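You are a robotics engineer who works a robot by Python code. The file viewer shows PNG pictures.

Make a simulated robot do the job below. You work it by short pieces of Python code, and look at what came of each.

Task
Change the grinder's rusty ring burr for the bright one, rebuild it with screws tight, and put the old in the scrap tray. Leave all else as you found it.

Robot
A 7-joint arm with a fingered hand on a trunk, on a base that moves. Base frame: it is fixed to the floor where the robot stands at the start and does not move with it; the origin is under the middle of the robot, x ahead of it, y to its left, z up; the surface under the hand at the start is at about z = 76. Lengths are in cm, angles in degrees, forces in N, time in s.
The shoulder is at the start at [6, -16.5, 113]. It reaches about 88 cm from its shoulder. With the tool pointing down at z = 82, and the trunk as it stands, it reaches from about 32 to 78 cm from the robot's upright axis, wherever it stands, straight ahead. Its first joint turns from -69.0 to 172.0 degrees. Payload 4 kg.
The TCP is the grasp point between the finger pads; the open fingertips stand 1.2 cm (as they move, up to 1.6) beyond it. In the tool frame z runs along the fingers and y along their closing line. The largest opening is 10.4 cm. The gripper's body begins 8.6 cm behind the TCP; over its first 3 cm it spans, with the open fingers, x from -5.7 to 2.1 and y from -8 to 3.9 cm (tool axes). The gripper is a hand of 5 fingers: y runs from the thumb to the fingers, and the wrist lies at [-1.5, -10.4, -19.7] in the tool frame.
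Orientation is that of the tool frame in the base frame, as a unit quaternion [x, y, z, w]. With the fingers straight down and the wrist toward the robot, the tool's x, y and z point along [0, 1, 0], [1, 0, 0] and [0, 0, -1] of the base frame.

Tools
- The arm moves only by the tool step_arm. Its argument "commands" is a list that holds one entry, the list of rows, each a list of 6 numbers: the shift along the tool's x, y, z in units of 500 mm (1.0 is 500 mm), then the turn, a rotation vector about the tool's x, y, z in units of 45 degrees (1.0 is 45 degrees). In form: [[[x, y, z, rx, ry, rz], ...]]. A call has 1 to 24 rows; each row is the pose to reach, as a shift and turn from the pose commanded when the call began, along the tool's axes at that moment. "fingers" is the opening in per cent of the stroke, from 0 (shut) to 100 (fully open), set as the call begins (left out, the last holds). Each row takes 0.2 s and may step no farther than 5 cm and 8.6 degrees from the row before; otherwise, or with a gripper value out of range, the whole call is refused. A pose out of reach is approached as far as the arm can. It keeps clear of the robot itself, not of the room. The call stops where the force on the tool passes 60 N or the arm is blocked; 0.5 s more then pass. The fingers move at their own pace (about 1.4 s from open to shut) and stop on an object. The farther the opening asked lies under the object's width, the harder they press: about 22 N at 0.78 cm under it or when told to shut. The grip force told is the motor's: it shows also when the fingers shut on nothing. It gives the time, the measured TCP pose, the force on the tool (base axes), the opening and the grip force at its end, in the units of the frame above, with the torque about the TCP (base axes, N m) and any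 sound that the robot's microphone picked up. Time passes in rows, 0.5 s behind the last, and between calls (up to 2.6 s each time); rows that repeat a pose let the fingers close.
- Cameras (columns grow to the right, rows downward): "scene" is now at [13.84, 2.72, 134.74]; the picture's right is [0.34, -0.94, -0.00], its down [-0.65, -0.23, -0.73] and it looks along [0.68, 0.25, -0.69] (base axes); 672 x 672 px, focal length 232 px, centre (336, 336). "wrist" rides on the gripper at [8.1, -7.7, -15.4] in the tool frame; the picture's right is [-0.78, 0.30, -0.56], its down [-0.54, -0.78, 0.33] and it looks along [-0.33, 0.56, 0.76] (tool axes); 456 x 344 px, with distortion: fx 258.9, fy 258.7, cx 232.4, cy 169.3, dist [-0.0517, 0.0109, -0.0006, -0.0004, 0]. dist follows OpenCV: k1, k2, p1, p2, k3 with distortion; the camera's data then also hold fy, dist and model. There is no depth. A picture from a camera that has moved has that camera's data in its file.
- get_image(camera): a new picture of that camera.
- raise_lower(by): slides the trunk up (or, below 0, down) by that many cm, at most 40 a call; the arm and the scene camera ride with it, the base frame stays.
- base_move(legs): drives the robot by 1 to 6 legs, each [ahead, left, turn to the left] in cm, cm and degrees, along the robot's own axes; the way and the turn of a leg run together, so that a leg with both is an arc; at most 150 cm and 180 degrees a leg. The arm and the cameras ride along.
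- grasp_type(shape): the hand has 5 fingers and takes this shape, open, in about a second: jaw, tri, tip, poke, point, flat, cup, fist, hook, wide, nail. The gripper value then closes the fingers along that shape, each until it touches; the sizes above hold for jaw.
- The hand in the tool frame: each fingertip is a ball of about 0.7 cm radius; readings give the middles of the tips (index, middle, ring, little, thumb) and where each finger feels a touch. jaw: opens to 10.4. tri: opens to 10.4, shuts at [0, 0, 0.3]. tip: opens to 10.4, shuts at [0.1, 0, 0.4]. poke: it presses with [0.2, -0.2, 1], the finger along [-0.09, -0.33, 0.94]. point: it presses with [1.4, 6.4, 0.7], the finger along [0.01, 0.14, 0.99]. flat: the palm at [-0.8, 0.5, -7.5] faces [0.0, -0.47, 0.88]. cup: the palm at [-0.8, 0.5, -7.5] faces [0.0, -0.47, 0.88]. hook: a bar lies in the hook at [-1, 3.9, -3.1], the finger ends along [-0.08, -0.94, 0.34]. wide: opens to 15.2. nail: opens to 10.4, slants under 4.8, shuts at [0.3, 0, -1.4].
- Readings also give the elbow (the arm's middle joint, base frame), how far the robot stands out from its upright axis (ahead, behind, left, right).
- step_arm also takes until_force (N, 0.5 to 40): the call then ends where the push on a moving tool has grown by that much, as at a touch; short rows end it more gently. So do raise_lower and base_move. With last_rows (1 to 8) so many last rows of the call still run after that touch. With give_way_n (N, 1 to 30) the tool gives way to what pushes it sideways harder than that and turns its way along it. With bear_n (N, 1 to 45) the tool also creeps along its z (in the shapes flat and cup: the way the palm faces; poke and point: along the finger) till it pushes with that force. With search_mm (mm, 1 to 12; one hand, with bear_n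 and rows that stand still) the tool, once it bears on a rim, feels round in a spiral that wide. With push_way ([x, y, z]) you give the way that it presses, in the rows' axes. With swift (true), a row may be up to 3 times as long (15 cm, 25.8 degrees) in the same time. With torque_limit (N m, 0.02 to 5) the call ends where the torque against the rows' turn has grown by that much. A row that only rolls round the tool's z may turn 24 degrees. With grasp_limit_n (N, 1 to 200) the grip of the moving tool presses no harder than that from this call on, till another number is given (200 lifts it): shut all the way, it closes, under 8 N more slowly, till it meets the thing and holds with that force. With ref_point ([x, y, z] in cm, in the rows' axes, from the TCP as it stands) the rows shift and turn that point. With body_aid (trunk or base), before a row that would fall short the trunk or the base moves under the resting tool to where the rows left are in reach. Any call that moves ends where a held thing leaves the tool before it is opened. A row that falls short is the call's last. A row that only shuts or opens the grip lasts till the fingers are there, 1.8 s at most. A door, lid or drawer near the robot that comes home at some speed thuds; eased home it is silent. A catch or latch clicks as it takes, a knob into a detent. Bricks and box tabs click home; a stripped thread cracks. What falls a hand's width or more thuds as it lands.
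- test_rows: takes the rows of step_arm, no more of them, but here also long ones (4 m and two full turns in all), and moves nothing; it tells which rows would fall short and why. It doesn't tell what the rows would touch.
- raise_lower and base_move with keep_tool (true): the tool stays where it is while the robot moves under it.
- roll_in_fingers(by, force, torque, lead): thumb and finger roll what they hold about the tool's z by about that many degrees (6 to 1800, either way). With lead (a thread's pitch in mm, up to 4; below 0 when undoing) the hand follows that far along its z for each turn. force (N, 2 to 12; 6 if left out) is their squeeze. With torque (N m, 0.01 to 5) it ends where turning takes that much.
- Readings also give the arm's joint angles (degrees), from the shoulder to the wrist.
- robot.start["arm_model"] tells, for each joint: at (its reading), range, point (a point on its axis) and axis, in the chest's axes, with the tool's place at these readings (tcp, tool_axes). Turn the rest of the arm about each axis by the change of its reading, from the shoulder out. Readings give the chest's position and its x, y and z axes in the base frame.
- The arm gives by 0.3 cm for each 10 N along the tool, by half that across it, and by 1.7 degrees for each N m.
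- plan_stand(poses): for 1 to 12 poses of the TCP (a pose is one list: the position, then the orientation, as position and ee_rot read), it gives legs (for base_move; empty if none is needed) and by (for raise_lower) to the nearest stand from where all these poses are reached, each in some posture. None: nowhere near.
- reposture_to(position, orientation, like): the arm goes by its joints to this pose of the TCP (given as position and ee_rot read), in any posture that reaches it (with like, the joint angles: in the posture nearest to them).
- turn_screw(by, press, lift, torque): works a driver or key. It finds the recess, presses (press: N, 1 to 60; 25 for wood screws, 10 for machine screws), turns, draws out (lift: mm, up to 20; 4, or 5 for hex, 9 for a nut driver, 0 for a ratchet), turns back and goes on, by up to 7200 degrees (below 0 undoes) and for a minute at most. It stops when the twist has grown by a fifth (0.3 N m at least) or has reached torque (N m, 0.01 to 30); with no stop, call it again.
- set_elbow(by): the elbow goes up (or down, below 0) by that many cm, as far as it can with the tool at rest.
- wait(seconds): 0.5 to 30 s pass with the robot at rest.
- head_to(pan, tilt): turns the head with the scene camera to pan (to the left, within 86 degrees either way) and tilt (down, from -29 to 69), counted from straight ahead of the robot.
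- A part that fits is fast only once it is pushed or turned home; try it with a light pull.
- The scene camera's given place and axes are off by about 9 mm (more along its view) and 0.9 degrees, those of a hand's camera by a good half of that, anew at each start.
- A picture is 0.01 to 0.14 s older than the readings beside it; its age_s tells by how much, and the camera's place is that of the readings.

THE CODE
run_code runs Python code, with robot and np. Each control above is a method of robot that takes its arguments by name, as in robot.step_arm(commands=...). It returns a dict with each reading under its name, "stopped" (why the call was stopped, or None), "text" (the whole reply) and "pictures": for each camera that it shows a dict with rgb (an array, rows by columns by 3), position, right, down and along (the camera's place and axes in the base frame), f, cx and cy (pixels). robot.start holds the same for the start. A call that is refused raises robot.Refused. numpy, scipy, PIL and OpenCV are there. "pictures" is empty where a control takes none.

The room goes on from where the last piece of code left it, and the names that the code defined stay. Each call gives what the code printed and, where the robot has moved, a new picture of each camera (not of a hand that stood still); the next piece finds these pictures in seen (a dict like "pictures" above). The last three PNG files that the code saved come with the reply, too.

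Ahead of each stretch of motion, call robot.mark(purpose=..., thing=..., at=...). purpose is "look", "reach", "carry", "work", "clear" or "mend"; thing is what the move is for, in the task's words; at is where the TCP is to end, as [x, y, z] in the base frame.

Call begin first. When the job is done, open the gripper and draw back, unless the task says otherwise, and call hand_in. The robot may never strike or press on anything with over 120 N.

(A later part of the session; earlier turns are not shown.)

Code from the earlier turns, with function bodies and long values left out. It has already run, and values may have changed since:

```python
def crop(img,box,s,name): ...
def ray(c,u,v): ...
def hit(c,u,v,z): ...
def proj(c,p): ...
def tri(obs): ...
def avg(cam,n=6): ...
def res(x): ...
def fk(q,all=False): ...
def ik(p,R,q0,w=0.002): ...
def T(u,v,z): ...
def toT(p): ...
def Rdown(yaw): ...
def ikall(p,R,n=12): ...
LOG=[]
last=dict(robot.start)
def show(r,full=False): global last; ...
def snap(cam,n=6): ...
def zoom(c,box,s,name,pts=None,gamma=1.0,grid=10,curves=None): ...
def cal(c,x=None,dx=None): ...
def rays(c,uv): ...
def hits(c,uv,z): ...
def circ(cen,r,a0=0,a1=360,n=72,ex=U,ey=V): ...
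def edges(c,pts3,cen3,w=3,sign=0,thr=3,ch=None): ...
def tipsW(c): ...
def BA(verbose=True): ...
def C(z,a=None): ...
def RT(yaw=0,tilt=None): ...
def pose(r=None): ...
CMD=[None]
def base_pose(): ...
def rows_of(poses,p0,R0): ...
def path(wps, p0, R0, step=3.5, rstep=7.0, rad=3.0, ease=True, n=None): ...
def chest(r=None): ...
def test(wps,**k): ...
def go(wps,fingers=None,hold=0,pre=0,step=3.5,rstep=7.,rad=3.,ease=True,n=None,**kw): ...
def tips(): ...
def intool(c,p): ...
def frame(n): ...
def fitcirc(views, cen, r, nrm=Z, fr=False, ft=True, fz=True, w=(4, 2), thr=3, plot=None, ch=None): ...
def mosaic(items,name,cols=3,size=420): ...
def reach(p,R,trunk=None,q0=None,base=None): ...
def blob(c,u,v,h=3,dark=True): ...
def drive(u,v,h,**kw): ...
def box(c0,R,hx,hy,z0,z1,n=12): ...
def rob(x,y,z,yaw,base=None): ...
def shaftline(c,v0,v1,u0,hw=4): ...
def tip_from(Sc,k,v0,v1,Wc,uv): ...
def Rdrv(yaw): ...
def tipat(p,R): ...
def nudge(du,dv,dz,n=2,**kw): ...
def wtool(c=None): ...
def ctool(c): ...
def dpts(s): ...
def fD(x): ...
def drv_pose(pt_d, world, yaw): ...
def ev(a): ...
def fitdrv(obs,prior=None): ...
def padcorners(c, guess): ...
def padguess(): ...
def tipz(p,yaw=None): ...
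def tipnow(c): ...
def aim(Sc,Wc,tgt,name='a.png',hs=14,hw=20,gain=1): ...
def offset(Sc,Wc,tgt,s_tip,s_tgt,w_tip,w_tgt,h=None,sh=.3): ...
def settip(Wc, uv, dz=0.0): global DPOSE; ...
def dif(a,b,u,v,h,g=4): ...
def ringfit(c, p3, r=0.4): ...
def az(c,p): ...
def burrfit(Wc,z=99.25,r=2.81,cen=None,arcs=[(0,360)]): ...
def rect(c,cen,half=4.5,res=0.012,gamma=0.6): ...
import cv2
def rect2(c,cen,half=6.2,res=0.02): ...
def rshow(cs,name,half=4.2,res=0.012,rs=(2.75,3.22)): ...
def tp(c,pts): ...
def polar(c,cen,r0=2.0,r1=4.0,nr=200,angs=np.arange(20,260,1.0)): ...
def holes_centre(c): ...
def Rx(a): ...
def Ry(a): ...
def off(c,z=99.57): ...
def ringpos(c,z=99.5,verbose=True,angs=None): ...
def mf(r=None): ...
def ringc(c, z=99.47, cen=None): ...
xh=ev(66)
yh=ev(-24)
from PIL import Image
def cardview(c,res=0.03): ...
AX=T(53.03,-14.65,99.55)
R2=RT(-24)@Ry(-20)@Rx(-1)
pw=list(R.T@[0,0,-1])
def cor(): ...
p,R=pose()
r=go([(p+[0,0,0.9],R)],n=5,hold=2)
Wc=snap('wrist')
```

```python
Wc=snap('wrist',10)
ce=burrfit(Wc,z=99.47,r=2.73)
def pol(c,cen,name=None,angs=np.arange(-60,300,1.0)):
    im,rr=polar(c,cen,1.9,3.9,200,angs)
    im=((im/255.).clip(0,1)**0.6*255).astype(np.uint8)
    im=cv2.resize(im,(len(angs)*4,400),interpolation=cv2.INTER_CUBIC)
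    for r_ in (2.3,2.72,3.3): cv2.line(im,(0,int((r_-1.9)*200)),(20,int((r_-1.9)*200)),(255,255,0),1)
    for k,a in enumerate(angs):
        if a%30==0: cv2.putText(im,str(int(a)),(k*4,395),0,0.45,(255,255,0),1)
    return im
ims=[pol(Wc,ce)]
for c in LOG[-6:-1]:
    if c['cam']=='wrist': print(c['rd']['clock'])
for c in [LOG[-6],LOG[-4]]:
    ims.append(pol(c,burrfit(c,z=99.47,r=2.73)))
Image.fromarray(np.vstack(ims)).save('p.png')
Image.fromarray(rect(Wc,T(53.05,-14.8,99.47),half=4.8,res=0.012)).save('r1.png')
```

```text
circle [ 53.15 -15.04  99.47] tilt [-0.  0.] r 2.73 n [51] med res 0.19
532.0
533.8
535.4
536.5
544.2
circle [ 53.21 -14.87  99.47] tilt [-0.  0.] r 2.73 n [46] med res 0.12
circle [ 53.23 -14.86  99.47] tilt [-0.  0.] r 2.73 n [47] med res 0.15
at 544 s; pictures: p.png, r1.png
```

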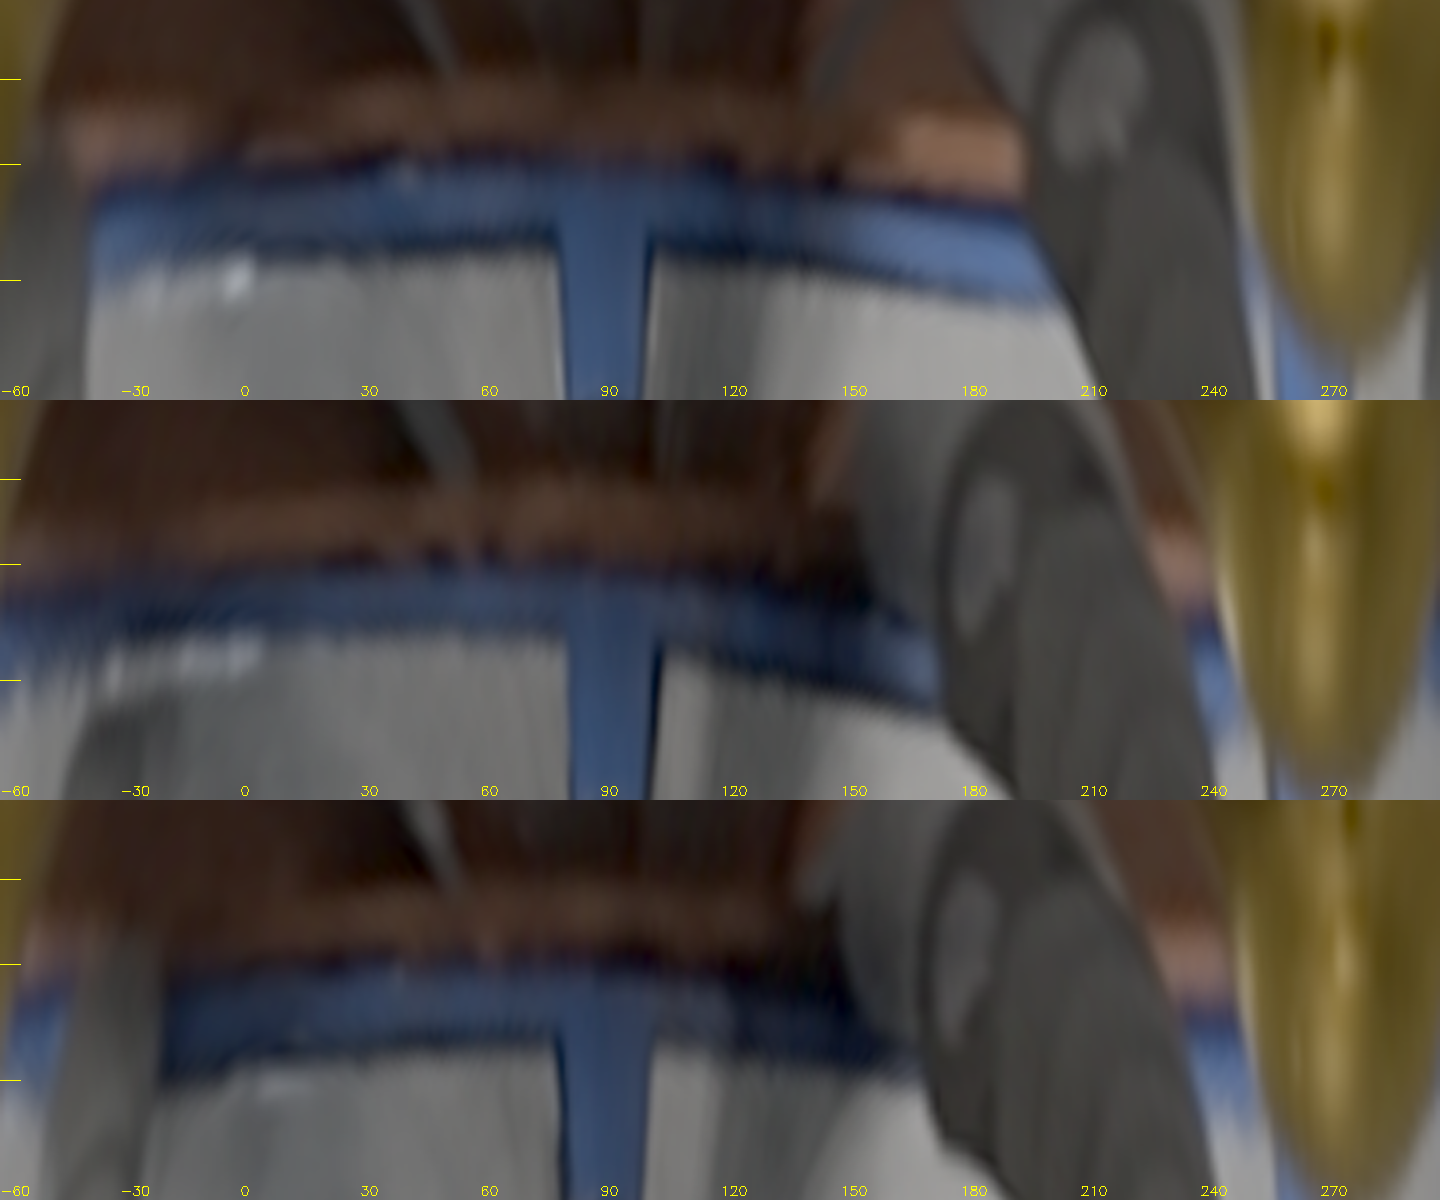

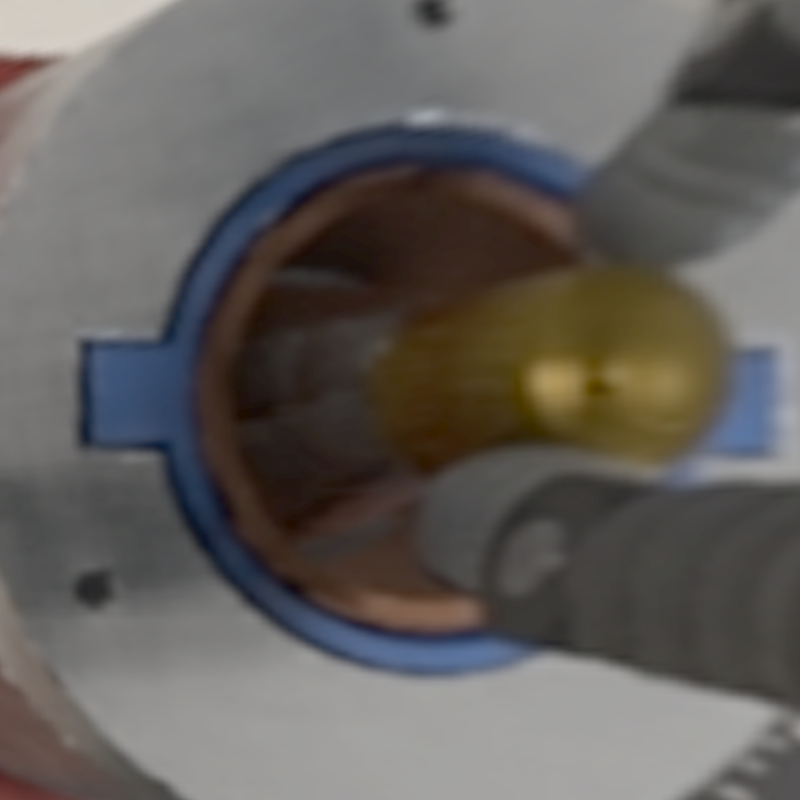

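```python
P0=T(53.39,-14.67,0)-0.2*yh   # TCP (horizontal) with the nails' middle on the axis
def cor():
    p,R=pose(); w=last['gripper_width']; m=p+R@np.array([0.33,-0.11,1.12])-AX
    print('   mid x %.2f y %.2f z %.2f  index y %.2f thumb y %.2f'%(m@xh,m@yh,m[2],m@yh+(w+2.2)/2,m@yh-(w+2.2)/2))
pl=P0+0.45*yh+[0,0,100.95]
robot.mark(purpose='mend',thing='rusty ring burr',at=list(map(float,P0+[0,0,100.6])))
CMD[0]=None
p,R=pose()
r=go([(pl+[0,0,0.35],R2),(pl,R2)],n=4,hold=4,fingers=28.5,grasp_limit_n=200,bear_n=5,push_way=pw,rad=0.2); mf(r); cor()
p,R=pose()
r=go([(p-0.45*yh,R)],n=4,hold=3,bear_n=6,push_way=pw); mf(r); cor(); tips()
Wc=snap('wrist')
Image.fromarray(rect(Wc,T(53.05,-14.8,99.47),half=4.8,res=0.012)).save('r1.png')
```

```text
t 545.9 T [ 53.75 -14.7  100.66] yaw -23.6 z [-0.12 -0.32 -0.94] F [-0.97 -0.65  7.  ] M [-0.05 -0.06 -0.02] w 2.48 ff 0.0 stop None
    mean force: [-0.59, -0.72, 6.46]
    touch: [[0.3, 2.44, 1.35], -, -, -, [0.1, -2.29, 0.57]]
    joints allow a turn about the tool's z of: [70.0, -220.0]
mean force x -0.7 y -0.6 z 6.5
   mid x 0.17 y 0.60 z -0.06  index y 2.94 thumb y -1.74
t 547.8 T [ 53.44 -14.64 100.38] yaw -23.8 z [-0.12 -0.32 -0.94] F [ 2.65 -0.7   6.7 ] M [-0.03 -0.03  0.  ] w 2.92 ff 0.0 stop None
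    mean force: [1.95, 0.39, 4.98]
    touch: [[0.19, 2.42, 0.98], -, -, -, [0.3, -2.69, 0.58]]
    joints allow a turn about the tool's z of: [70.0, -220.0]
mean force x 0.3 y 2.0 z 5.0
   mid x 0.10 y 0.29 z -0.34  index y 2.85 thumb y -2.27
tips [[0.02, 2.24, 0.34], [-0.83, -0.38, -4.86], [-2.52, -0.72, -5.46], [-3.65, -0.82, -6.21], [-0.03, -2.08, 0.31]] q [-23.1, 128.5, 34.4, 134.8, 82.2, -91.6, 92.3] elbow [ 32.82 -32.83 129.54] trunkz 109.85
at 548 s; pictures: scene, wrist, r1.png
```

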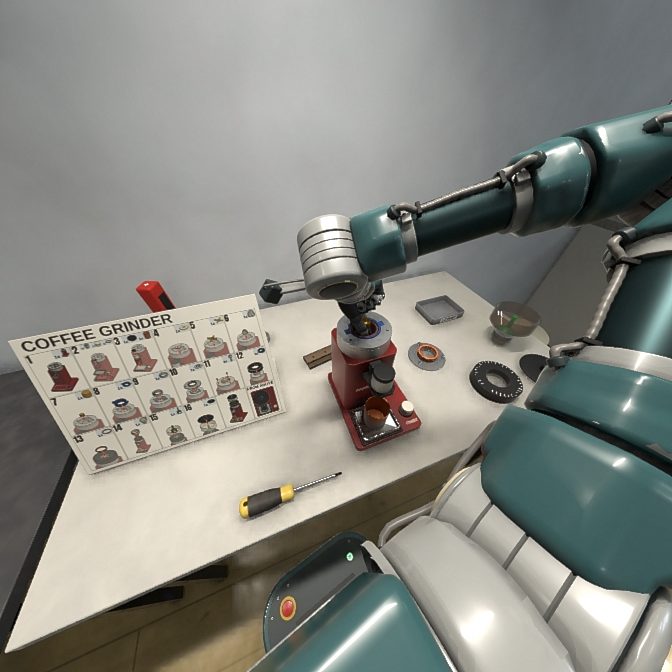

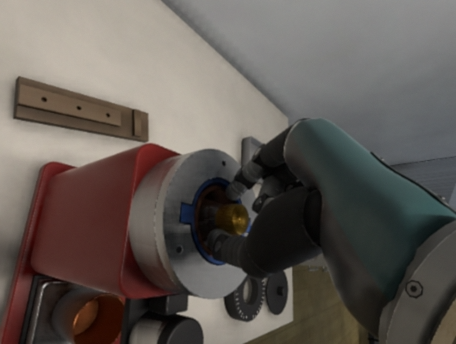

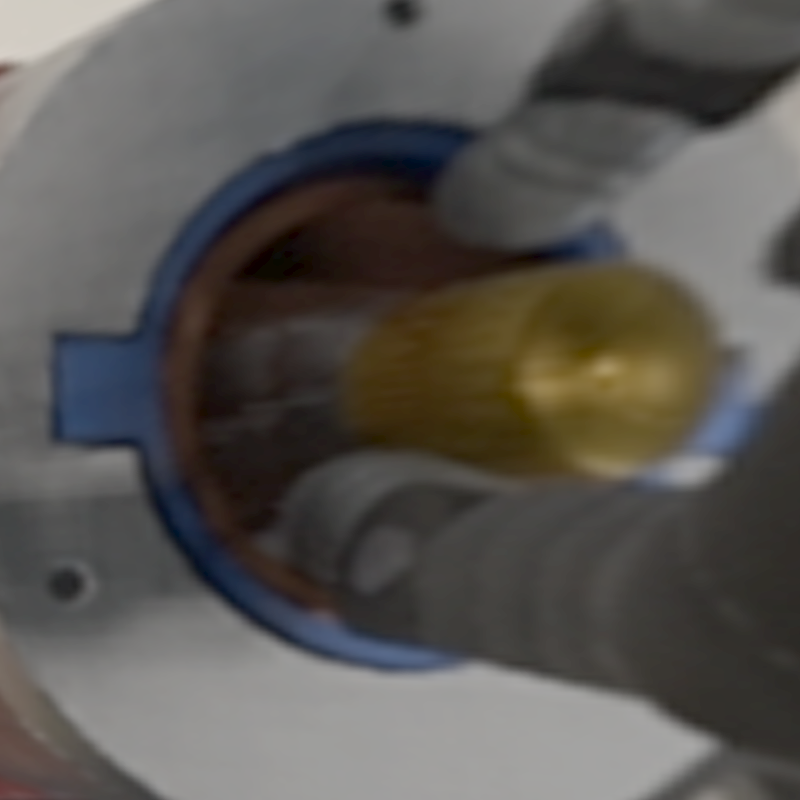

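```python
p,R=pose()
r=go([(p-0.25*yh,R)],n=2,hold=2,bear_n=6,push_way=pw); mf(r); cor()
p,R=pose()
robot.mark(purpose='work',thing='rusty ring burr',at=list(map(float,p+[0,0,0.8])))
r=go([(p-0.08*yh+[0,0,1.1],R)],n=5,hold=2); mf(r); cor(); tips()
Wc=snap('wrist',3)
zoom(Wc,(140,150,270,280),7,'z1.png',gamma=0.65,grid=20)
```

```text
t 549.1 T [ 53.14 -14.72 100.51] yaw -23.6 z [-0.11 -0.32 -0.94] F [ 4.18 -2.86  8.  ] M [-0.04 -0.04  0.  ] w 2.79 ff 0.1 stop None
    mean force: [4.75, -0.15, 6.8]
    touch: [[0.2, 2.51, 1.01], -, -, -, [0.29, -2.77, 0.79]]
    joints allow a turn about the tool's z of: [70.0, -220.0]
mean force x -0.3 y 4.7 z 6.8
   mid x -0.09 y 0.05 z -0.21  index y 2.54 thumb y -2.45
t 550.8 T [ 52.81 -14.62 101.34] yaw -23.6 z [-0.12 -0.32 -0.94] F [-0.31 -0.19 -0.3 ] M [-0.    0.01  0.02] w 2.95 ff 0.0 stop None
    mean force: [-0.35, 0.01, -0.04]
    joints allow a turn about the tool's z of: [70.0, -220.0]
mean force x 0.0 y -0.3 z -0.0
   mid x -0.14 y -0.30 z 0.62  index y 2.27 thumb y -2.88
tips [[0.02, 2.24, 0.34], [-0.83, -0.38, -4.86], [-2.52, -0.72, -5.46], [-3.65, -0.82, -6.21], [0.0, -2.24, 0.27]] q [-21.7, 128.6, 35.1, 134.8, 84.2, -92.3, 91.4] elbow [ 32.21 -32.75 129.78] trunkz 109.85
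at 551 s; pictures: scene, wrist, z1.png
```

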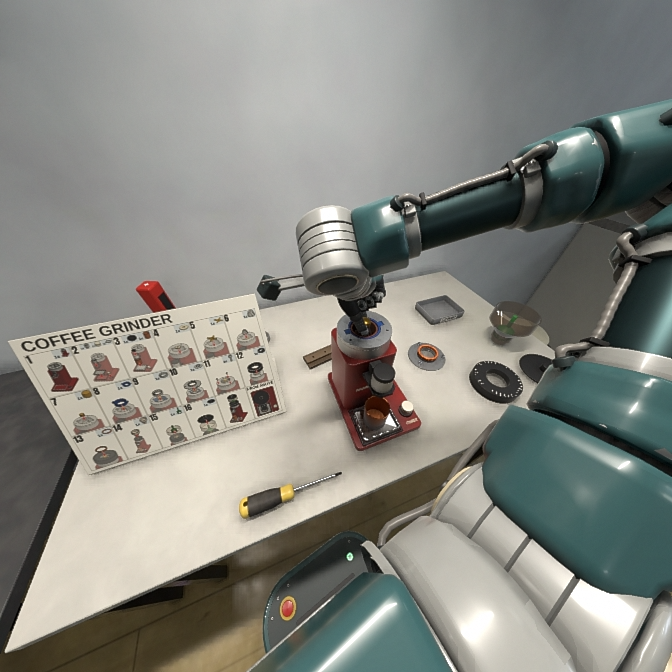

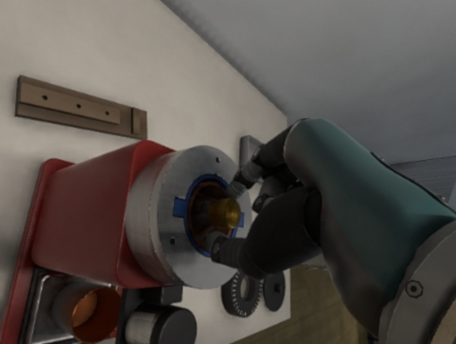

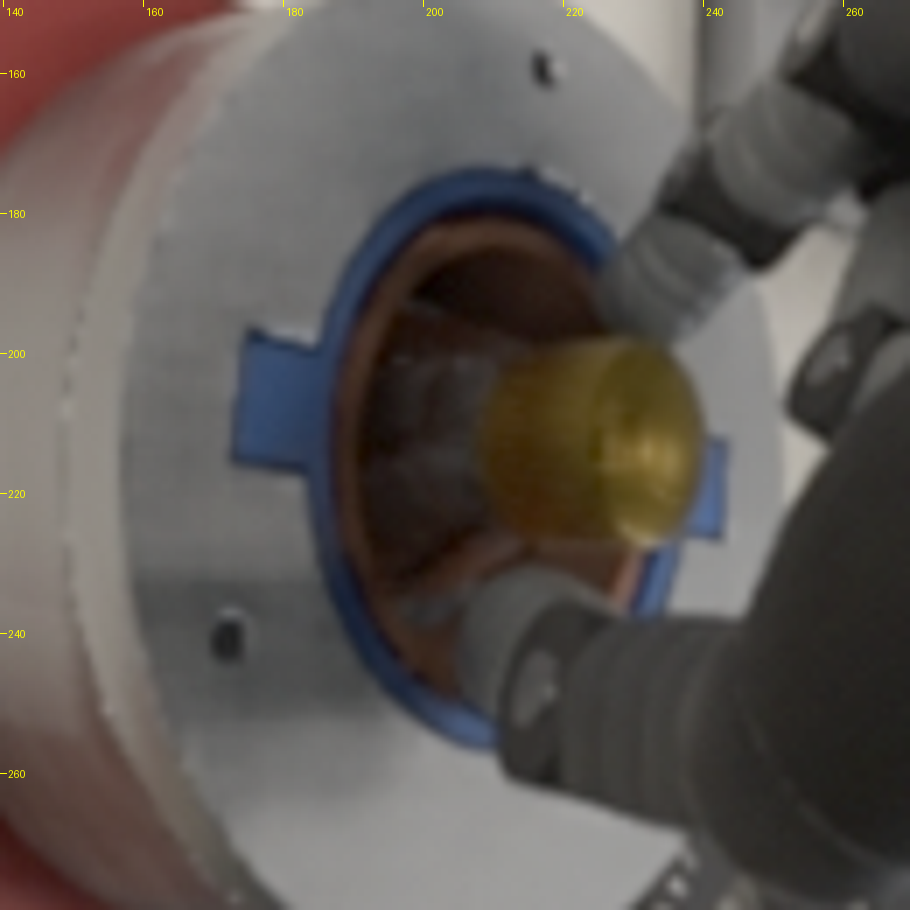

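```python
for i in range(168,181):
    c=LOG[i]
    if c['cam']=='wrist':
        rd=c['rd']; print(i,rd['clock'],toT(c['tcp']),'F',toT(rd['contact_force']),'w',rd['gripper_width'],'ff',rd['finger_force'],rd.get('touch'),c['tips'][0],c['tips'][4])
mosaic([(LOG[i],205,212,62) for i in (173,174,175,177,179,180)],'m.png',cols=3,size=500)
```

```text
168 487.5 [ 51.98 -16.2  101.2 ] F [ 0.72 -0.12  0.2 ] w 2.23 ff 0.0 None [0.04, 1.83, 0.44] [0.06, -1.93, 0.24]
169 492.9 [ 52.6  -15.26 100.61] F [-7.3 -9.6  2.9] w 2.79 ff 6.9 [[0.2, 2.47, 1.21], None, None, None, [-0.17, -2.41, 1.15]] [-0.11, 2.31, 0.37] [-0.45, -2.05, 0.28]
170 494.2 [ 52.98 -14.9  100.58] F [-4.1  -2.82  5.9 ] w 2.81 ff 2.7 [[-0.01, 2.37, 1.15], None, None, None, [-0.2, -2.56, 1.07]] [-0.11, 2.31, 0.37] [-0.5, -2.34, 0.29]
171 495.8 [ 53.17 -14.77 100.39] F [-4.76 -5.16  5.1 ] w 2.78 ff 3.1 [[-0.01, 2.4, 1.16], None, None, None, [-0.25, -2.72, 1.08]] [-0.15, 2.22, 0.55] [-0.58, -2.39, 0.29]
172 497.2 [ 53.31 -14.68 100.45] F [-6.39 -6.27  6.4 ] w 2.77 ff 2.8 [[-0.01, 2.54, 1.08], None, None, None, [-0.47, -2.78, 1.04]] [-0.15, 2.22, 0.55] [-0.63, -2.38, 0.28]
173 498.6 [ 53.35 -14.46 100.48] F [-5.16 -7.18  7.1 ] w 2.77 ff 2.5 [[0.09, 2.6, 1.08], None, None, None, [-0.29, -2.88, 1.1]] [-0.15, 2.22, 0.55] [-0.6, -2.39, 0.32]
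174 502.0 [ 53.27 -14.69 100.42] F [-1.85 -1.34 18.  ] w 2.92 ff 5.1 [[0.22, 2.58, 1.12], None, None, None, [-0.15, -3.03, 1.11]] [-0.11, 2.31, 0.35] [-0.37, -2.46, 0.38]
175 504.4 [ 52.97 -14.8  100.85] F [-0.52 -0.64 -0.8 ] w 2.85 ff 4.7 [[0.36, 2.59, 1.25], None, None, None, [0.42, -2.83, 1.17]] [0.06, 2.35, 0.36] [-0.05, -2.4, 0.4]
177 506.3 [ 53.06 -14.85 101.47] F [-0.9   0.43 -1.1 ] w 2.22 ff 0.8 [None, None, None, None, [0.14, -1.19, 0.28]] [-0.1, 1.73, 0.39] [0.01, -1.89, 0.32]
179 507.2 [ 52.86 -15.11 101.46] F [-0.04 -0.09  0.3 ] w 2.53 ff 0.1 None [0.01, 1.86, 0.36] [0.01, -2.05, 0.34]
180 508.4 [ 51.95 -16.16 101.05] F [ 0.72 -0.34 -0.7 ] w 2.54 ff 0.0 None [0.01, 1.86, 0.36] [0.01, -2.05, 0.34]
at 551 s; pictures: m.png
```

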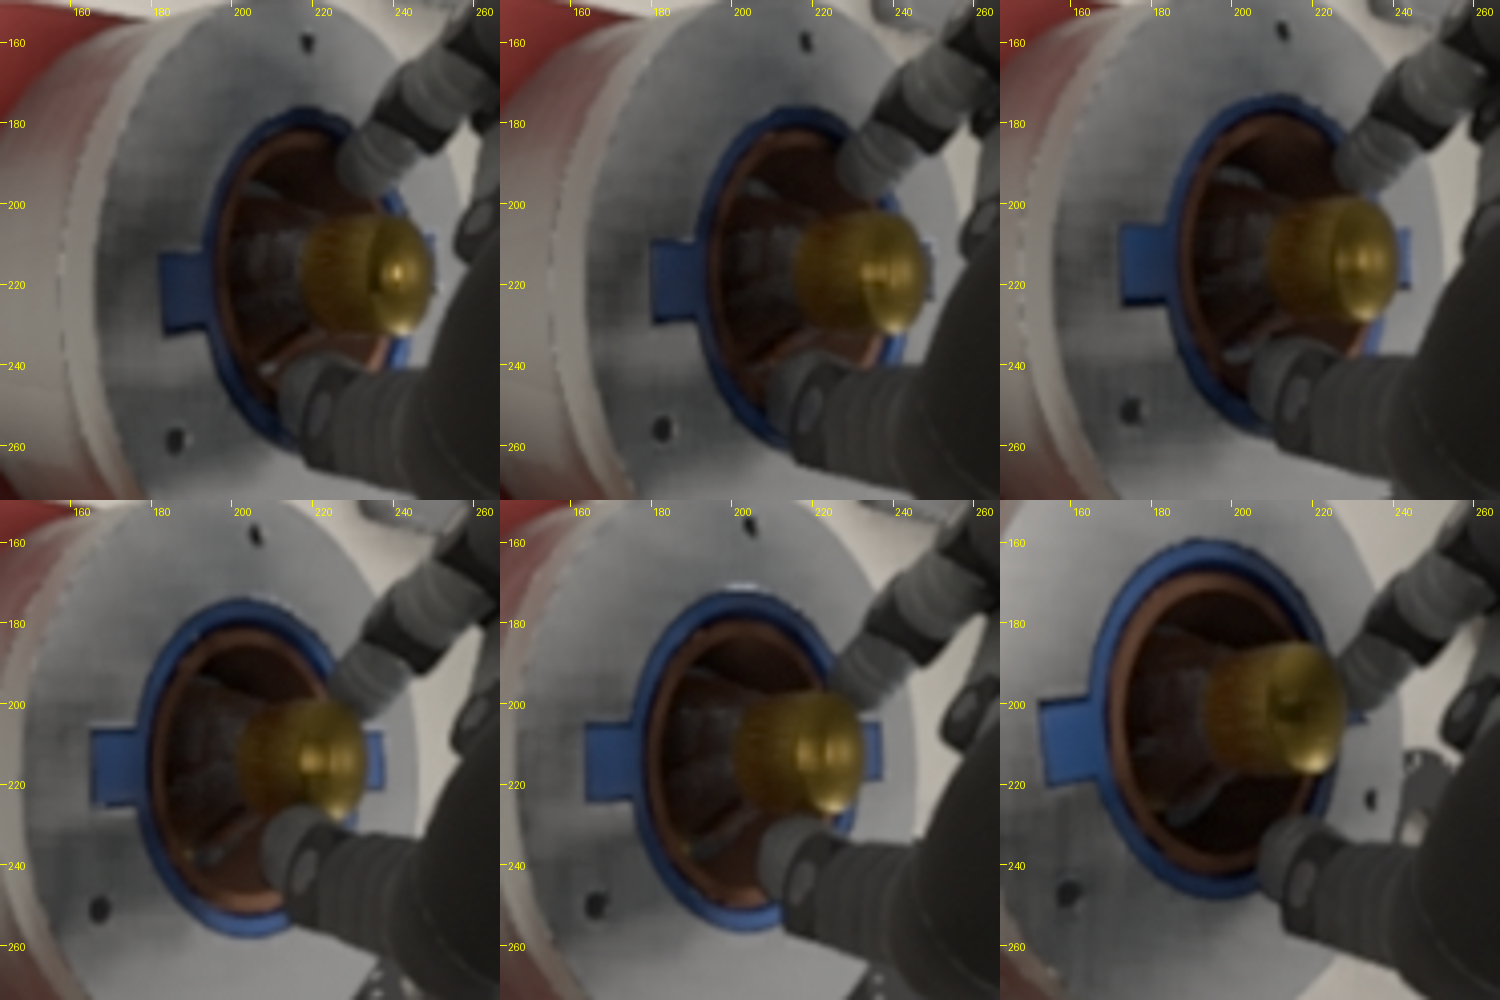

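```python
for i in range(130,168):
    c=LOG[i]
    if c['cam']=='wrist':
        rd=c['rd']; R_=c['R']; yaw=np.degrees(np.arctan2(R_[1,1],R_[0,1]))-25.3
        tt=rd.get('touch') or [None]*5
        print(i,rd['clock'],toT(c['tcp']),'yaw %.0f'%yaw,'F',toT(rd['contact_force']),'w',rd['gripper_width'],'ff',rd['finger_force'],tt[0],tt[4],c['tips'][0],c['tips'][4])
mosaic([(LOG[i],205,212,62) for i in (157,158,159,161,162,163)],'m.png',cols=3,size=500)
```

```text
130 422.1 [ 52.69 -14.84 100.65] yaw -40 F [0.04 0.31 1.1 ] w 3.98 ff 0.0 None [0.18, -3.15, 1.09] [-0.03, 2.63, 0.36] [-0.14, -2.8, 0.31]
132 423.3 [ 53.42 -14.53 100.82] yaw -40 F [0.71 0.11 0.8 ] w 4.05 ff 0.1 None [0.48, -3.24, 1.19] [-0.03, 2.63, 0.36] [-0.02, -2.81, 0.22]
133 425.2 [ 53.46 -14.78 100.55] yaw -40 F [ 1.82 -1.53  7.6 ] w 3.99 ff 0.1 [0.13, 2.99, 1.04] [0.32, -3.16, 0.89] [-0.03, 2.63, 0.36] [-0.03, -2.71, 0.33]
134 426.9 [ 53.01 -14.45 101.02] yaw -40 F [-0.26 -0.32 -0.4 ] w 3.02 ff 0.0 None None [0.02, 2.24, 0.41] [-0.02, -2.31, 0.31]
135 428.8 [ 53.   -14.33 100.42] yaw -40 F [-0.55  0.48  7.  ] w 3.01 ff 0.1 [0.28, 2.75, 0.82] [0.14, -2.46, 0.84] [-0.03, 2.11, 0.33] [-0.04, -2.19, 0.18]
136 430.5 [ 52.99 -14.44 100.61] yaw -40 F [-0.96 -1.09  8.2 ] w 3.78 ff 0.1 [0.28, 2.61, 1.11] [0.33, -2.76, 0.89] [-0.01, 2.35, 0.28] [0.09, -2.38, 0.19]
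137 432.4 [ 53.   -14.37 100.58] yaw -40 F [-0.19  0.53  5.1 ] w 4.07 ff 0.1 [0.26, 2.84, 1.0] [0.31, -2.96, 0.95] [0.1, 2.48, 0.25] [-0.03, -2.71, 0.19]
138 435.0 [ 51.66 -16.18 100.91] yaw -40 F [-0.64  0.52  0.2 ] w 2.14 ff 0.1 None None [0.01, 1.8, 0.44] [0.06, -1.93, 0.26]
139 437.0 [ 52.   -16.43 100.67] yaw -40 F [-0.25  1.34  4.2 ] w 2.36 ff 0.0 [0.11, 1.89, 1.16] [0.0, -2.12, 1.22] [0.03, 1.68, 0.31] [0.05, -1.87, 0.26]
140 438.9 [ 52.43 -15.84 100.5 ] yaw -40 F [-3.71 -0.35  5.7 ] w 2.75 ff 4.0 [-0.1, 2.19, 1.09] [0.26, -2.32, 1.11] [-0.02, 2.1, 0.37] [-0.11, -2.14, 0.33]
141 441.2 [ 53.   -15.17 100.4 ] yaw -40 F [-7.67 -8.98  8.2 ] w 2.44 ff 3.6 [0.13, 2.46, 1.06] [-0.31, -2.58, 1.21] [-0.05, 2.27, 0.42] [-0.63, -2.2, 0.39]
142 442.7 [ 53.27 -14.95 100.42] yaw -40 F [-3.95 -3.44  3.4 ] w 2.66 ff 8.0 [-0.06, 2.33, 1.14] [-0.31, -2.92, 1.21] [-0.04, 2.15, 0.33] [-0.61, -2.58, 0.27]
143 444.4 [ 53.7  -14.35 100.67] yaw -40 F [-2.47 -1.71  5.9 ] w 2.7 ff 9.8 [0.16, 2.43, 1.18] [-0.14, -2.83, 1.15] [-0.14, 2.2, 0.4] [-0.44, -2.52, 0.38]
144 447.5 [ 51.97 -16.01 101.12] yaw -40 F [-0.19  0.31  0.1 ] w 2.28 ff 0.1 None None [-0.01, 1.91, 0.38] [-0.03, -1.99, 0.21]
145 449.5 [ 51.76 -16.29 100.73] yaw -40 F [0.07 1.08 0.7 ] w 2.37 ff 0.1 None [0.4, -1.75, 1.19] [-0.04, 1.74, 0.3] [-0.01, -1.61, 0.21]
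146 451.7 [ 52.09 -15.63 100.6 ] yaw -40 F [-1.48 -1.73  8.6 ] w 2.1 ff 0.1 [-0.14, 2.2, 1.21] [-0.29, -2.3, 1.11] [-0.1, 2.13, 0.5] [-0.1, -2.01, 0.36]
147 453.6 [ 52.79 -15.14 100.5 ] yaw -40 F [-2.28 -3.9   3.4 ] w 2.61 ff 12.4 [0.15, 2.57, 1.19] [0.05, -2.59, 1.18] [-0.14, 2.24, 0.4] [-0.33, -2.27, 0.34]
148 454.7 [ 52.95 -14.95 100.37] yaw -40 F [-3.61 -6.7   3.9 ] w 2.72 ff 7.6 [0.07, 2.53, 1.21] [0.0, -2.56, 1.22] [-0.11, 2.44, 0.37] [-0.33, -2.27, 0.34]
149 456.1 [ 52.93 -14.85 100.49] yaw -35 F [-4.71 -7.62  3.5 ] w 2.75 ff 8.3 [0.19, 2.59, 1.22] [-0.16, -2.57, 1.25] [-0.03, 2.32, 0.5] [-0.36, -2.31, 0.31]
150 457.4 [ 52.91 -14.81 100.45] yaw -34 F [-1.32 -3.03  5.9 ] w 2.73 ff 8.5 [0.2, 2.57, 1.19] [0.0, -2.58, 1.18] [-0.04, 2.35, 0.52] [-0.36, -2.31, 0.31]
151 460.1 [ 52.76 -15.05 101.49] yaw -35 F [-1.62 -1.56  1.4 ] w 2.32 ff 5.0 [0.12, 1.09, 0.29] [0.13, -1.04, 0.23] [0.13, 1.66, 0.33] [-0.15, -1.66, 0.15]
153 462.1 [ 51.91 -16.3  100.94] yaw -40 F [-0.3  -0.41 -0.7 ] w 2.36 ff 0.0 None None [0.1, 1.89, 0.46] [0.01, -2.01, 0.35]
154 463.5 [ 51.92 -16.26 100.84] yaw -40 F [ 1.27 -0.6   5.9 ] w 2.4 ff 0.2 [0.28, 2.13, 1.23] None [-0.07, 1.84, 0.37] [0.01, -2.01, 0.35]
155 466.4 [ 52.62 -15.21 100.46] yaw -40 F [-6.91 -7.35  5.8 ] w 2.69 ff 5.7 [0.25, 2.52, 1.17] [-0.15, -2.34, 1.05] [-0.12, 2.25, 0.35] [-0.5, -2.1, 0.25]
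156 467.6 [ 52.66 -15.18 100.46] yaw -40 F [-7.43 -9.87  3.4 ] w 2.67 ff 6.1 [0.27, 2.55, 1.2] [-0.34, -2.46, 1.06] [-0.12, 2.25, 0.35] [-0.5, -2.1, 0.25]
157 469.8 [ 52.97 -14.69 100.36] yaw -28 F [-3.03 -8.52  5.7 ] w 2.72 ff 6.2 [0.25, 2.53, 1.26] [-0.29, -2.51, 1.12] [-0.11, 2.38, 0.36] [-0.59, -2.13, 0.25]
158 472.4 [ 53.04 -14.5  100.44] yaw -13 F [ -4.23 -12.93   5.3 ] w 2.78 ff 5.6 [0.09, 2.83, 1.24] [-0.28, -2.5, 1.05] [-0.05, 2.51, 0.48] [-0.59, -2.13, 0.25]
159 473.9 [ 52.92 -14.83 100.56] yaw -9 F [-0.99  0.47  6.1 ] w 2.88 ff 5.6 [0.22, 2.61, 1.18] [0.09, -2.4, 1.14] [-0.12, 2.49, 0.4] [-0.07, -2.3, 0.29]
161 476.4 [ 53.07 -14.52 100.51] yaw -2 F [-0.55 -7.48  1.9 ] w 2.78 ff 6.3 [0.16, 2.69, 1.26] [-0.33, -2.61, 1.08] [-0.1, 2.42, 0.48] [-0.5, -2.33, 0.32]
162 477.7 [ 52.96 -14.57 100.52] yaw 1 F [-0.17 -0.36  4.3 ] w 2.83 ff 5.6 [0.28, 2.78, 1.17] [-0.1, -2.62, 1.1] [0.0, 2.37, 0.47] [-0.19, -2.31, 0.33]
163 479.2 [ 52.9  -14.99 100.93] yaw 1 F [-0.37  0.39 -0.1 ] w 2.53 ff 0.0 None [0.31, -2.48, 1.18] [0.07, 2.06, 0.4] [-0.04, -2.15, 0.3]
165 480.5 [ 52.86 -14.46 101.03] yaw -10 F [-0.62 -0.15  0.  ] w 3.46 ff 0.0 None None [-0.02, 2.36, 0.41] [-0.03, -2.41, 0.3]
166 482.7 [ 53.06 -14.36 100.39] yaw -10 F [-4.98  0.47 13.5 ] w 2.98 ff 0.1 [0.29, 2.43, 0.66] [0.03, -2.65, 0.98] [-0.07, 1.92, 0.32] [-0.07, -2.32, 0.29]
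167 484.6 [ 52.97 -14.37 100.48] yaw -10 F [-5.36 -0.57 14.5 ] w 3.5 ff 0.0 [0.31, 2.59, 1.04] [0.39, -2.82, 0.8] [-0.06, 2.3, 0.39] [-0.01, -2.23, 0.22]
at 551 s; pictures: m.png
```

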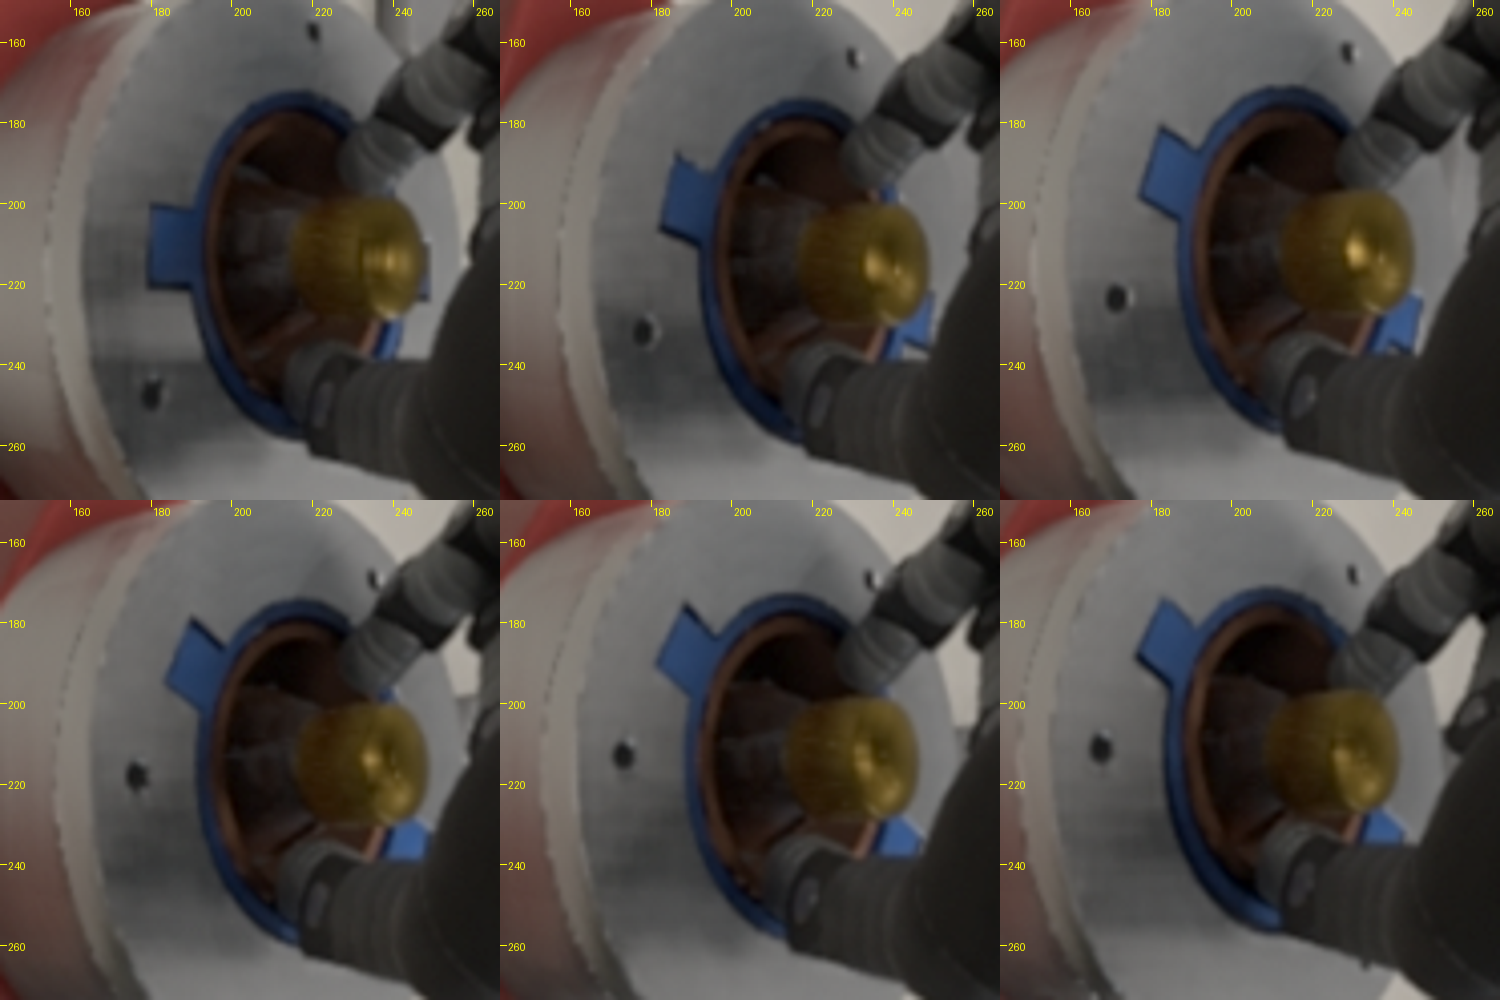

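```python
for i in range(104,130):
    c=LOG[i]
    if c['cam']=='wrist':
        rd=c['rd']; R_=c['R']; yaw=np.degrees(np.arctan2(R_[1,1],R_[0,1]))-25.3
        tt=rd.get('touch') or [None]*5
        print(i,rd['clock'],toT(c['tcp']),'yaw %.0f'%yaw,toT(R_[:,2]),'F',toT(rd['contact_force']),'w',rd['gripper_width'],'ff',rd['finger_force'],tt[0],tt[4],c['tips'][0],c['tips'][4])
mosaic([(LOG[i],220,212,62) for i in (110,112,113,115,117,119)],'m.png',cols=3,size=500)
```

```text
104 375.1 [ 53.24 -14.83 101.47] yaw 45 [-0.01  0.   -1.  ] F [ 0.05 -0.13  0.9 ] w 4.33 ff 0.0 None None [-0.01, 2.91, 0.41] [-0.01, -3.08, 0.27]
106 375.1 [ 53.24 -14.83 101.47] yaw 45 [-0.01  0.   -1.  ] F [ 0.05 -0.13  0.9 ] w 4.33 ff 0.0 None None [-0.01, 2.91, 0.41] [-0.01, -3.08, 0.27]
108 377.9 [ 53.47 -14.48 100.76] yaw 45 [-0.  0. -1.] F [-0.31  0.04  1.  ] w 4.44 ff 0.0 [0.2, 3.2, 1.16] None [-0.03, 3.03, 0.39] [-0.01, -3.08, 0.27]
110 379.2 [ 53.5  -14.42 100.69] yaw 45 [ 0.03  0.03 -1.  ] F [ 0.56 -0.93  3.2 ] w 4.58 ff 0.0 [0.44, 3.22, 1.16] [-0.25, -3.34, 1.1] [-0.03, 3.03, 0.39] [-0.01, -3.08, 0.27]
112 381.6 [ 53.27 -14.69 100.74] yaw 45 [ 0.02  0.03 -1.  ] F [2.93 2.93 4.1 ] w 4.45 ff 0.1 [-0.01, 2.84, 1.13] [0.41, -3.11, 1.05] [0.02, 2.97, 0.36] [-0.02, -2.84, 0.29]
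113 382.9 [ 52.98 -14.75 100.6 ] yaw 45 [ 0.02  0.03 -1.  ] F [3.12 4.5  0.8 ] w 3.64 ff 6.0 [0.07, 2.96, 1.19] [0.01, -1.1, 0.14] [0.01, 2.8, 0.34] [0.08, -1.92, 0.05]
115 392.9 [ 53.07 -14.72 100.95] yaw 45 [ 0.02  0.02 -1.  ] F [ 2.9   4.27 -1.7 ] w 3.5 ff 5.8 [0.05, 2.96, 1.23] [0.0, -1.1, 0.22] [0.01, 2.8, 0.34] [0.08, -1.92, 0.05]
117 402.7 [ 52.79 -14.83 101.1 ] yaw 45 [ 0.02  0.02 -1.  ] F [0.31 0.19 0.2 ] w 3.9 ff 0.1 None None [0.13, 2.83, 0.39] [-0.04, -2.79, 0.4]
119 405.0 [ 52.86 -15.11 100.87] yaw 45 [ 0.02  0.02 -1.  ] F [-1.62  0.32  5.2 ] w 4.12 ff 0.0 None [0.38, -3.2, 1.23] [0.13, 2.83, 0.39] [-0.03, -2.74, 0.26]
120 406.2 [ 52.89 -14.8  100.9 ] yaw 45 [ 0.01  0.01 -1.  ] F [ 0.06 -0.58  1.6 ] w 4.16 ff 0.0 None [0.24, -3.29, 1.12] [0.13, 2.83, 0.39] [-0.1, -3.01, 0.26]
121 407.5 [ 53.05 -14.74 100.94] yaw 45 [ 0.    0.01 -1.  ] F [-0.23  0.22  0.4 ] w 3.76 ff 0.0 None None [0.02, 2.56, 0.34] [0.0, -2.64, 0.31]
122 409.2 [ 52.9  -14.79 100.73] yaw 45 [ 0.01  0.01 -1.  ] F [-1.22 -1.64  5.7 ] w 3.64 ff 0.1 [0.22, 2.82, 1.05] [0.38, -3.15, 1.22] [0.05, 2.55, 0.4] [0.0, -2.64, 0.31]
123 410.5 [ 52.93 -14.7  100.57] yaw 45 [ 0.01  0.   -1.  ] F [0.23 1.88 5.1 ] w 3.21 ff 4.2 [0.09, 2.6, 1.18] [-0.54, -2.68, 1.1] [0.01, 2.41, 0.45] [0.09, -2.5, 0.34]
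124 411.7 [ 53.08 -14.73 100.86] yaw 45 [ 0.01  0.01 -1.  ] F [0.11 0.94 0.6 ] w 2.82 ff 4.0 [-0.01, 1.15, 0.31] [0.03, -1.12, 0.16] [0.11, 1.75, 0.29] [0.01, -1.78, 0.26]
126 413.9 [ 52.91 -14.75 100.31] yaw 45 [ 0.01  0.01 -1.  ] F [-1.32 -0.92  0.5 ] w 2.5 ff 0.1 [0.29, 2.36, 1.05] None [-0.09, 1.93, 0.36] [0.04, -1.98, 0.31]
128 417.6 [ 53.03 -14.75 100.62] yaw 45 [ 0.01  0.01 -1.  ] F [ 1.26 -0.37  6.5 ] w 3.62 ff 0.2 [0.31, 2.69, 1.11] [0.42, -2.67, 1.14] [0.05, 2.51, 0.3] [-0.01, -2.22, 0.34]
at 551 s; pictures: m.png
```

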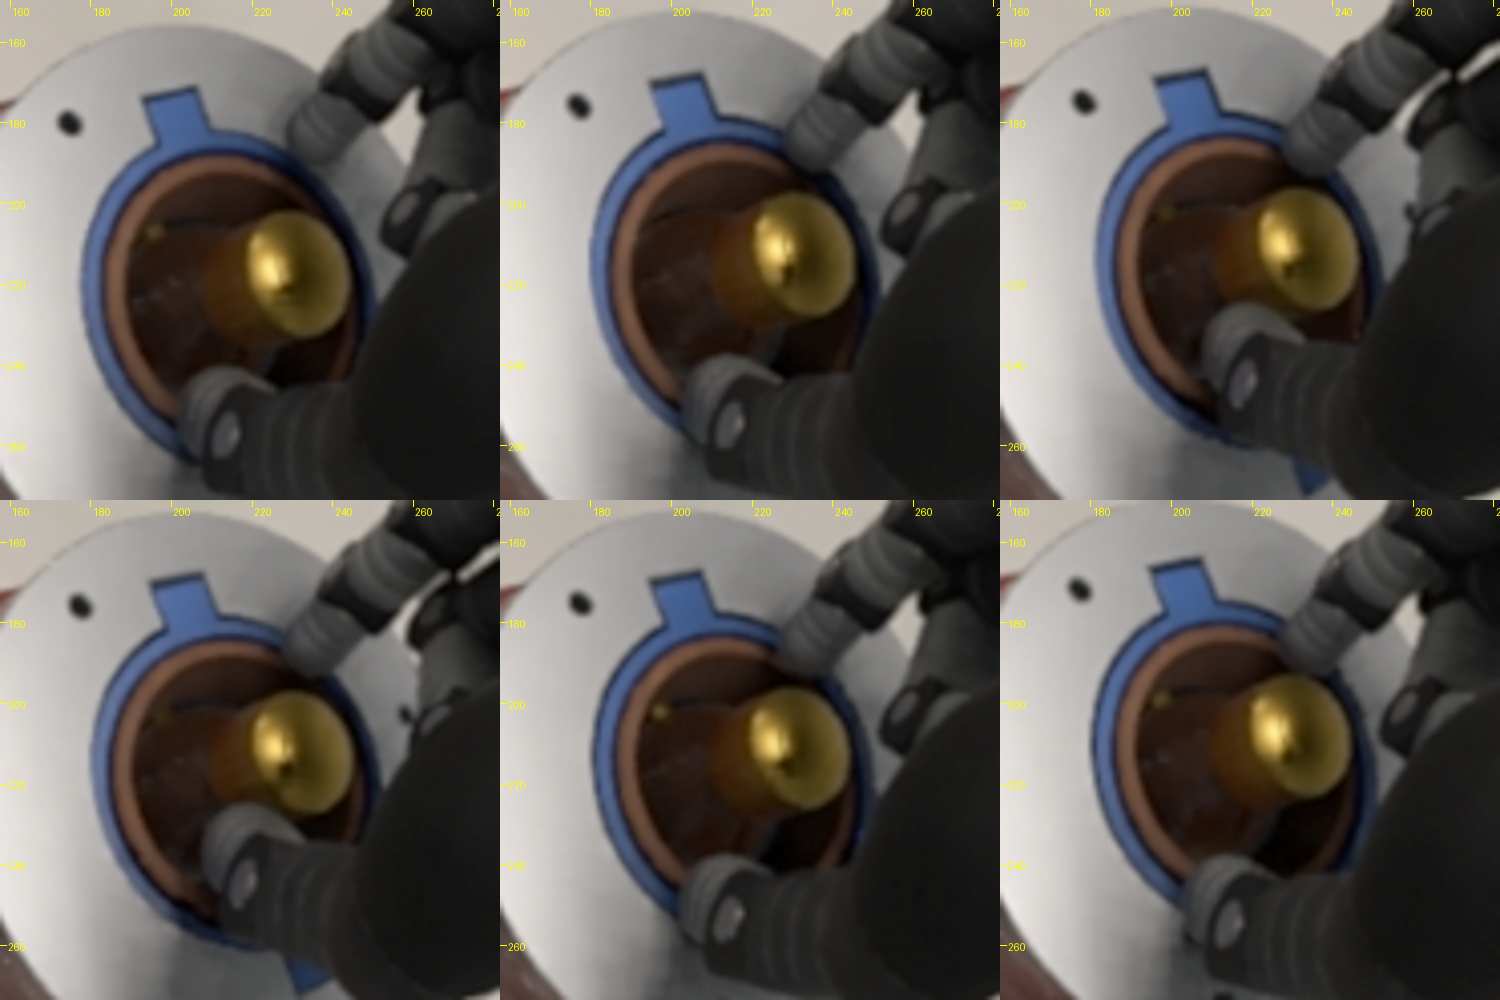

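```python
R3=RT(-24)@Rx(3)
print('z',toT(R3[:,2]), 'thumb minus index height',(R3@np.array([0,-7,0]))[2])
if (R3@np.array([0,-7,0]))[2]<0: R3=RT(-24)@Rx(-3)
NI=np.array([0.0,3.48,1.24])
p=AX+2.8*yh+[0,0,0.3]-R3@NI
print(toT(p))
robot.mark(purpose='mend',thing='rusty ring burr',at=list(map(float,p)))
CMD[0]=None
p0,R0=pose()
r=go([((p0+p)/2+np.array([0,0,0.2]),None),(p,R3)],fingers=50,hold=1,rstep=5)
Wc=snap('wrist'); tips()
def offi(c):
    ce=burrfit(c,z=99.47,r=2.73)+c['R']@np.array([0.1,-0.14,0]); t=np.array(c['tips'])
    a=c['tcp']+c['R']@(t[0]+[0,0.2,0.87]); b=c['tcp']+c['R']@(t[4]+[0,-0.35,0.87])
    print('index nail vs burr x %.2f y %.2f z %.2f; vs axis x %.2f y %.2f; thumb z %.2f'%((a-ce)@xh,(a-ce)@yh,a[2],(a-AX)@xh,(a-AX)@yh,b[2]))
offi(Wc)
Image.fromarray(rect(Wc,T(53.05,-14.8,99.47),half=4.8,res=0.012)).save('r1.png')
```

```text
z [-0.05  0.02 -1.  ] thumb minus index height 0.36635169370060683
[ 52.47 -14.4  101.27]
t 552.5 T [ 52.64 -14.4  101.21] yaw -24.1 z [-0.05  0.03 -1.  ] F [0.66 0.46 0.2 ] M [ 0.03 -0.01 -0.01] w 5.06 ff 0.0 stop None
    joints allow a turn about the tool's z of: [100.0, -240.0]
tips [[-0.02, 3.38, 0.39], [-0.83, -0.38, -4.86], [-2.52, -0.72, -5.46], [-3.65, -0.82, -6.21], [-0.03, -3.34, 0.31]] q [-12.0, 108.9, 32.5, 137.3, 82.8, -88.5, 89.4] elbow [ 27.76 -39.61 120.99] trunkz 109.79
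circle [ 52.79 -14.88  99.47] tilt [0. 0.] r 2.73 n [52] med res 0.23
index nail vs burr x 0.26 y 3.31 z 99.76; vs axis x 0.05 y 3.04; thumb z 100.23
at 553 s; pictures: scene, wrist, r1.png
```

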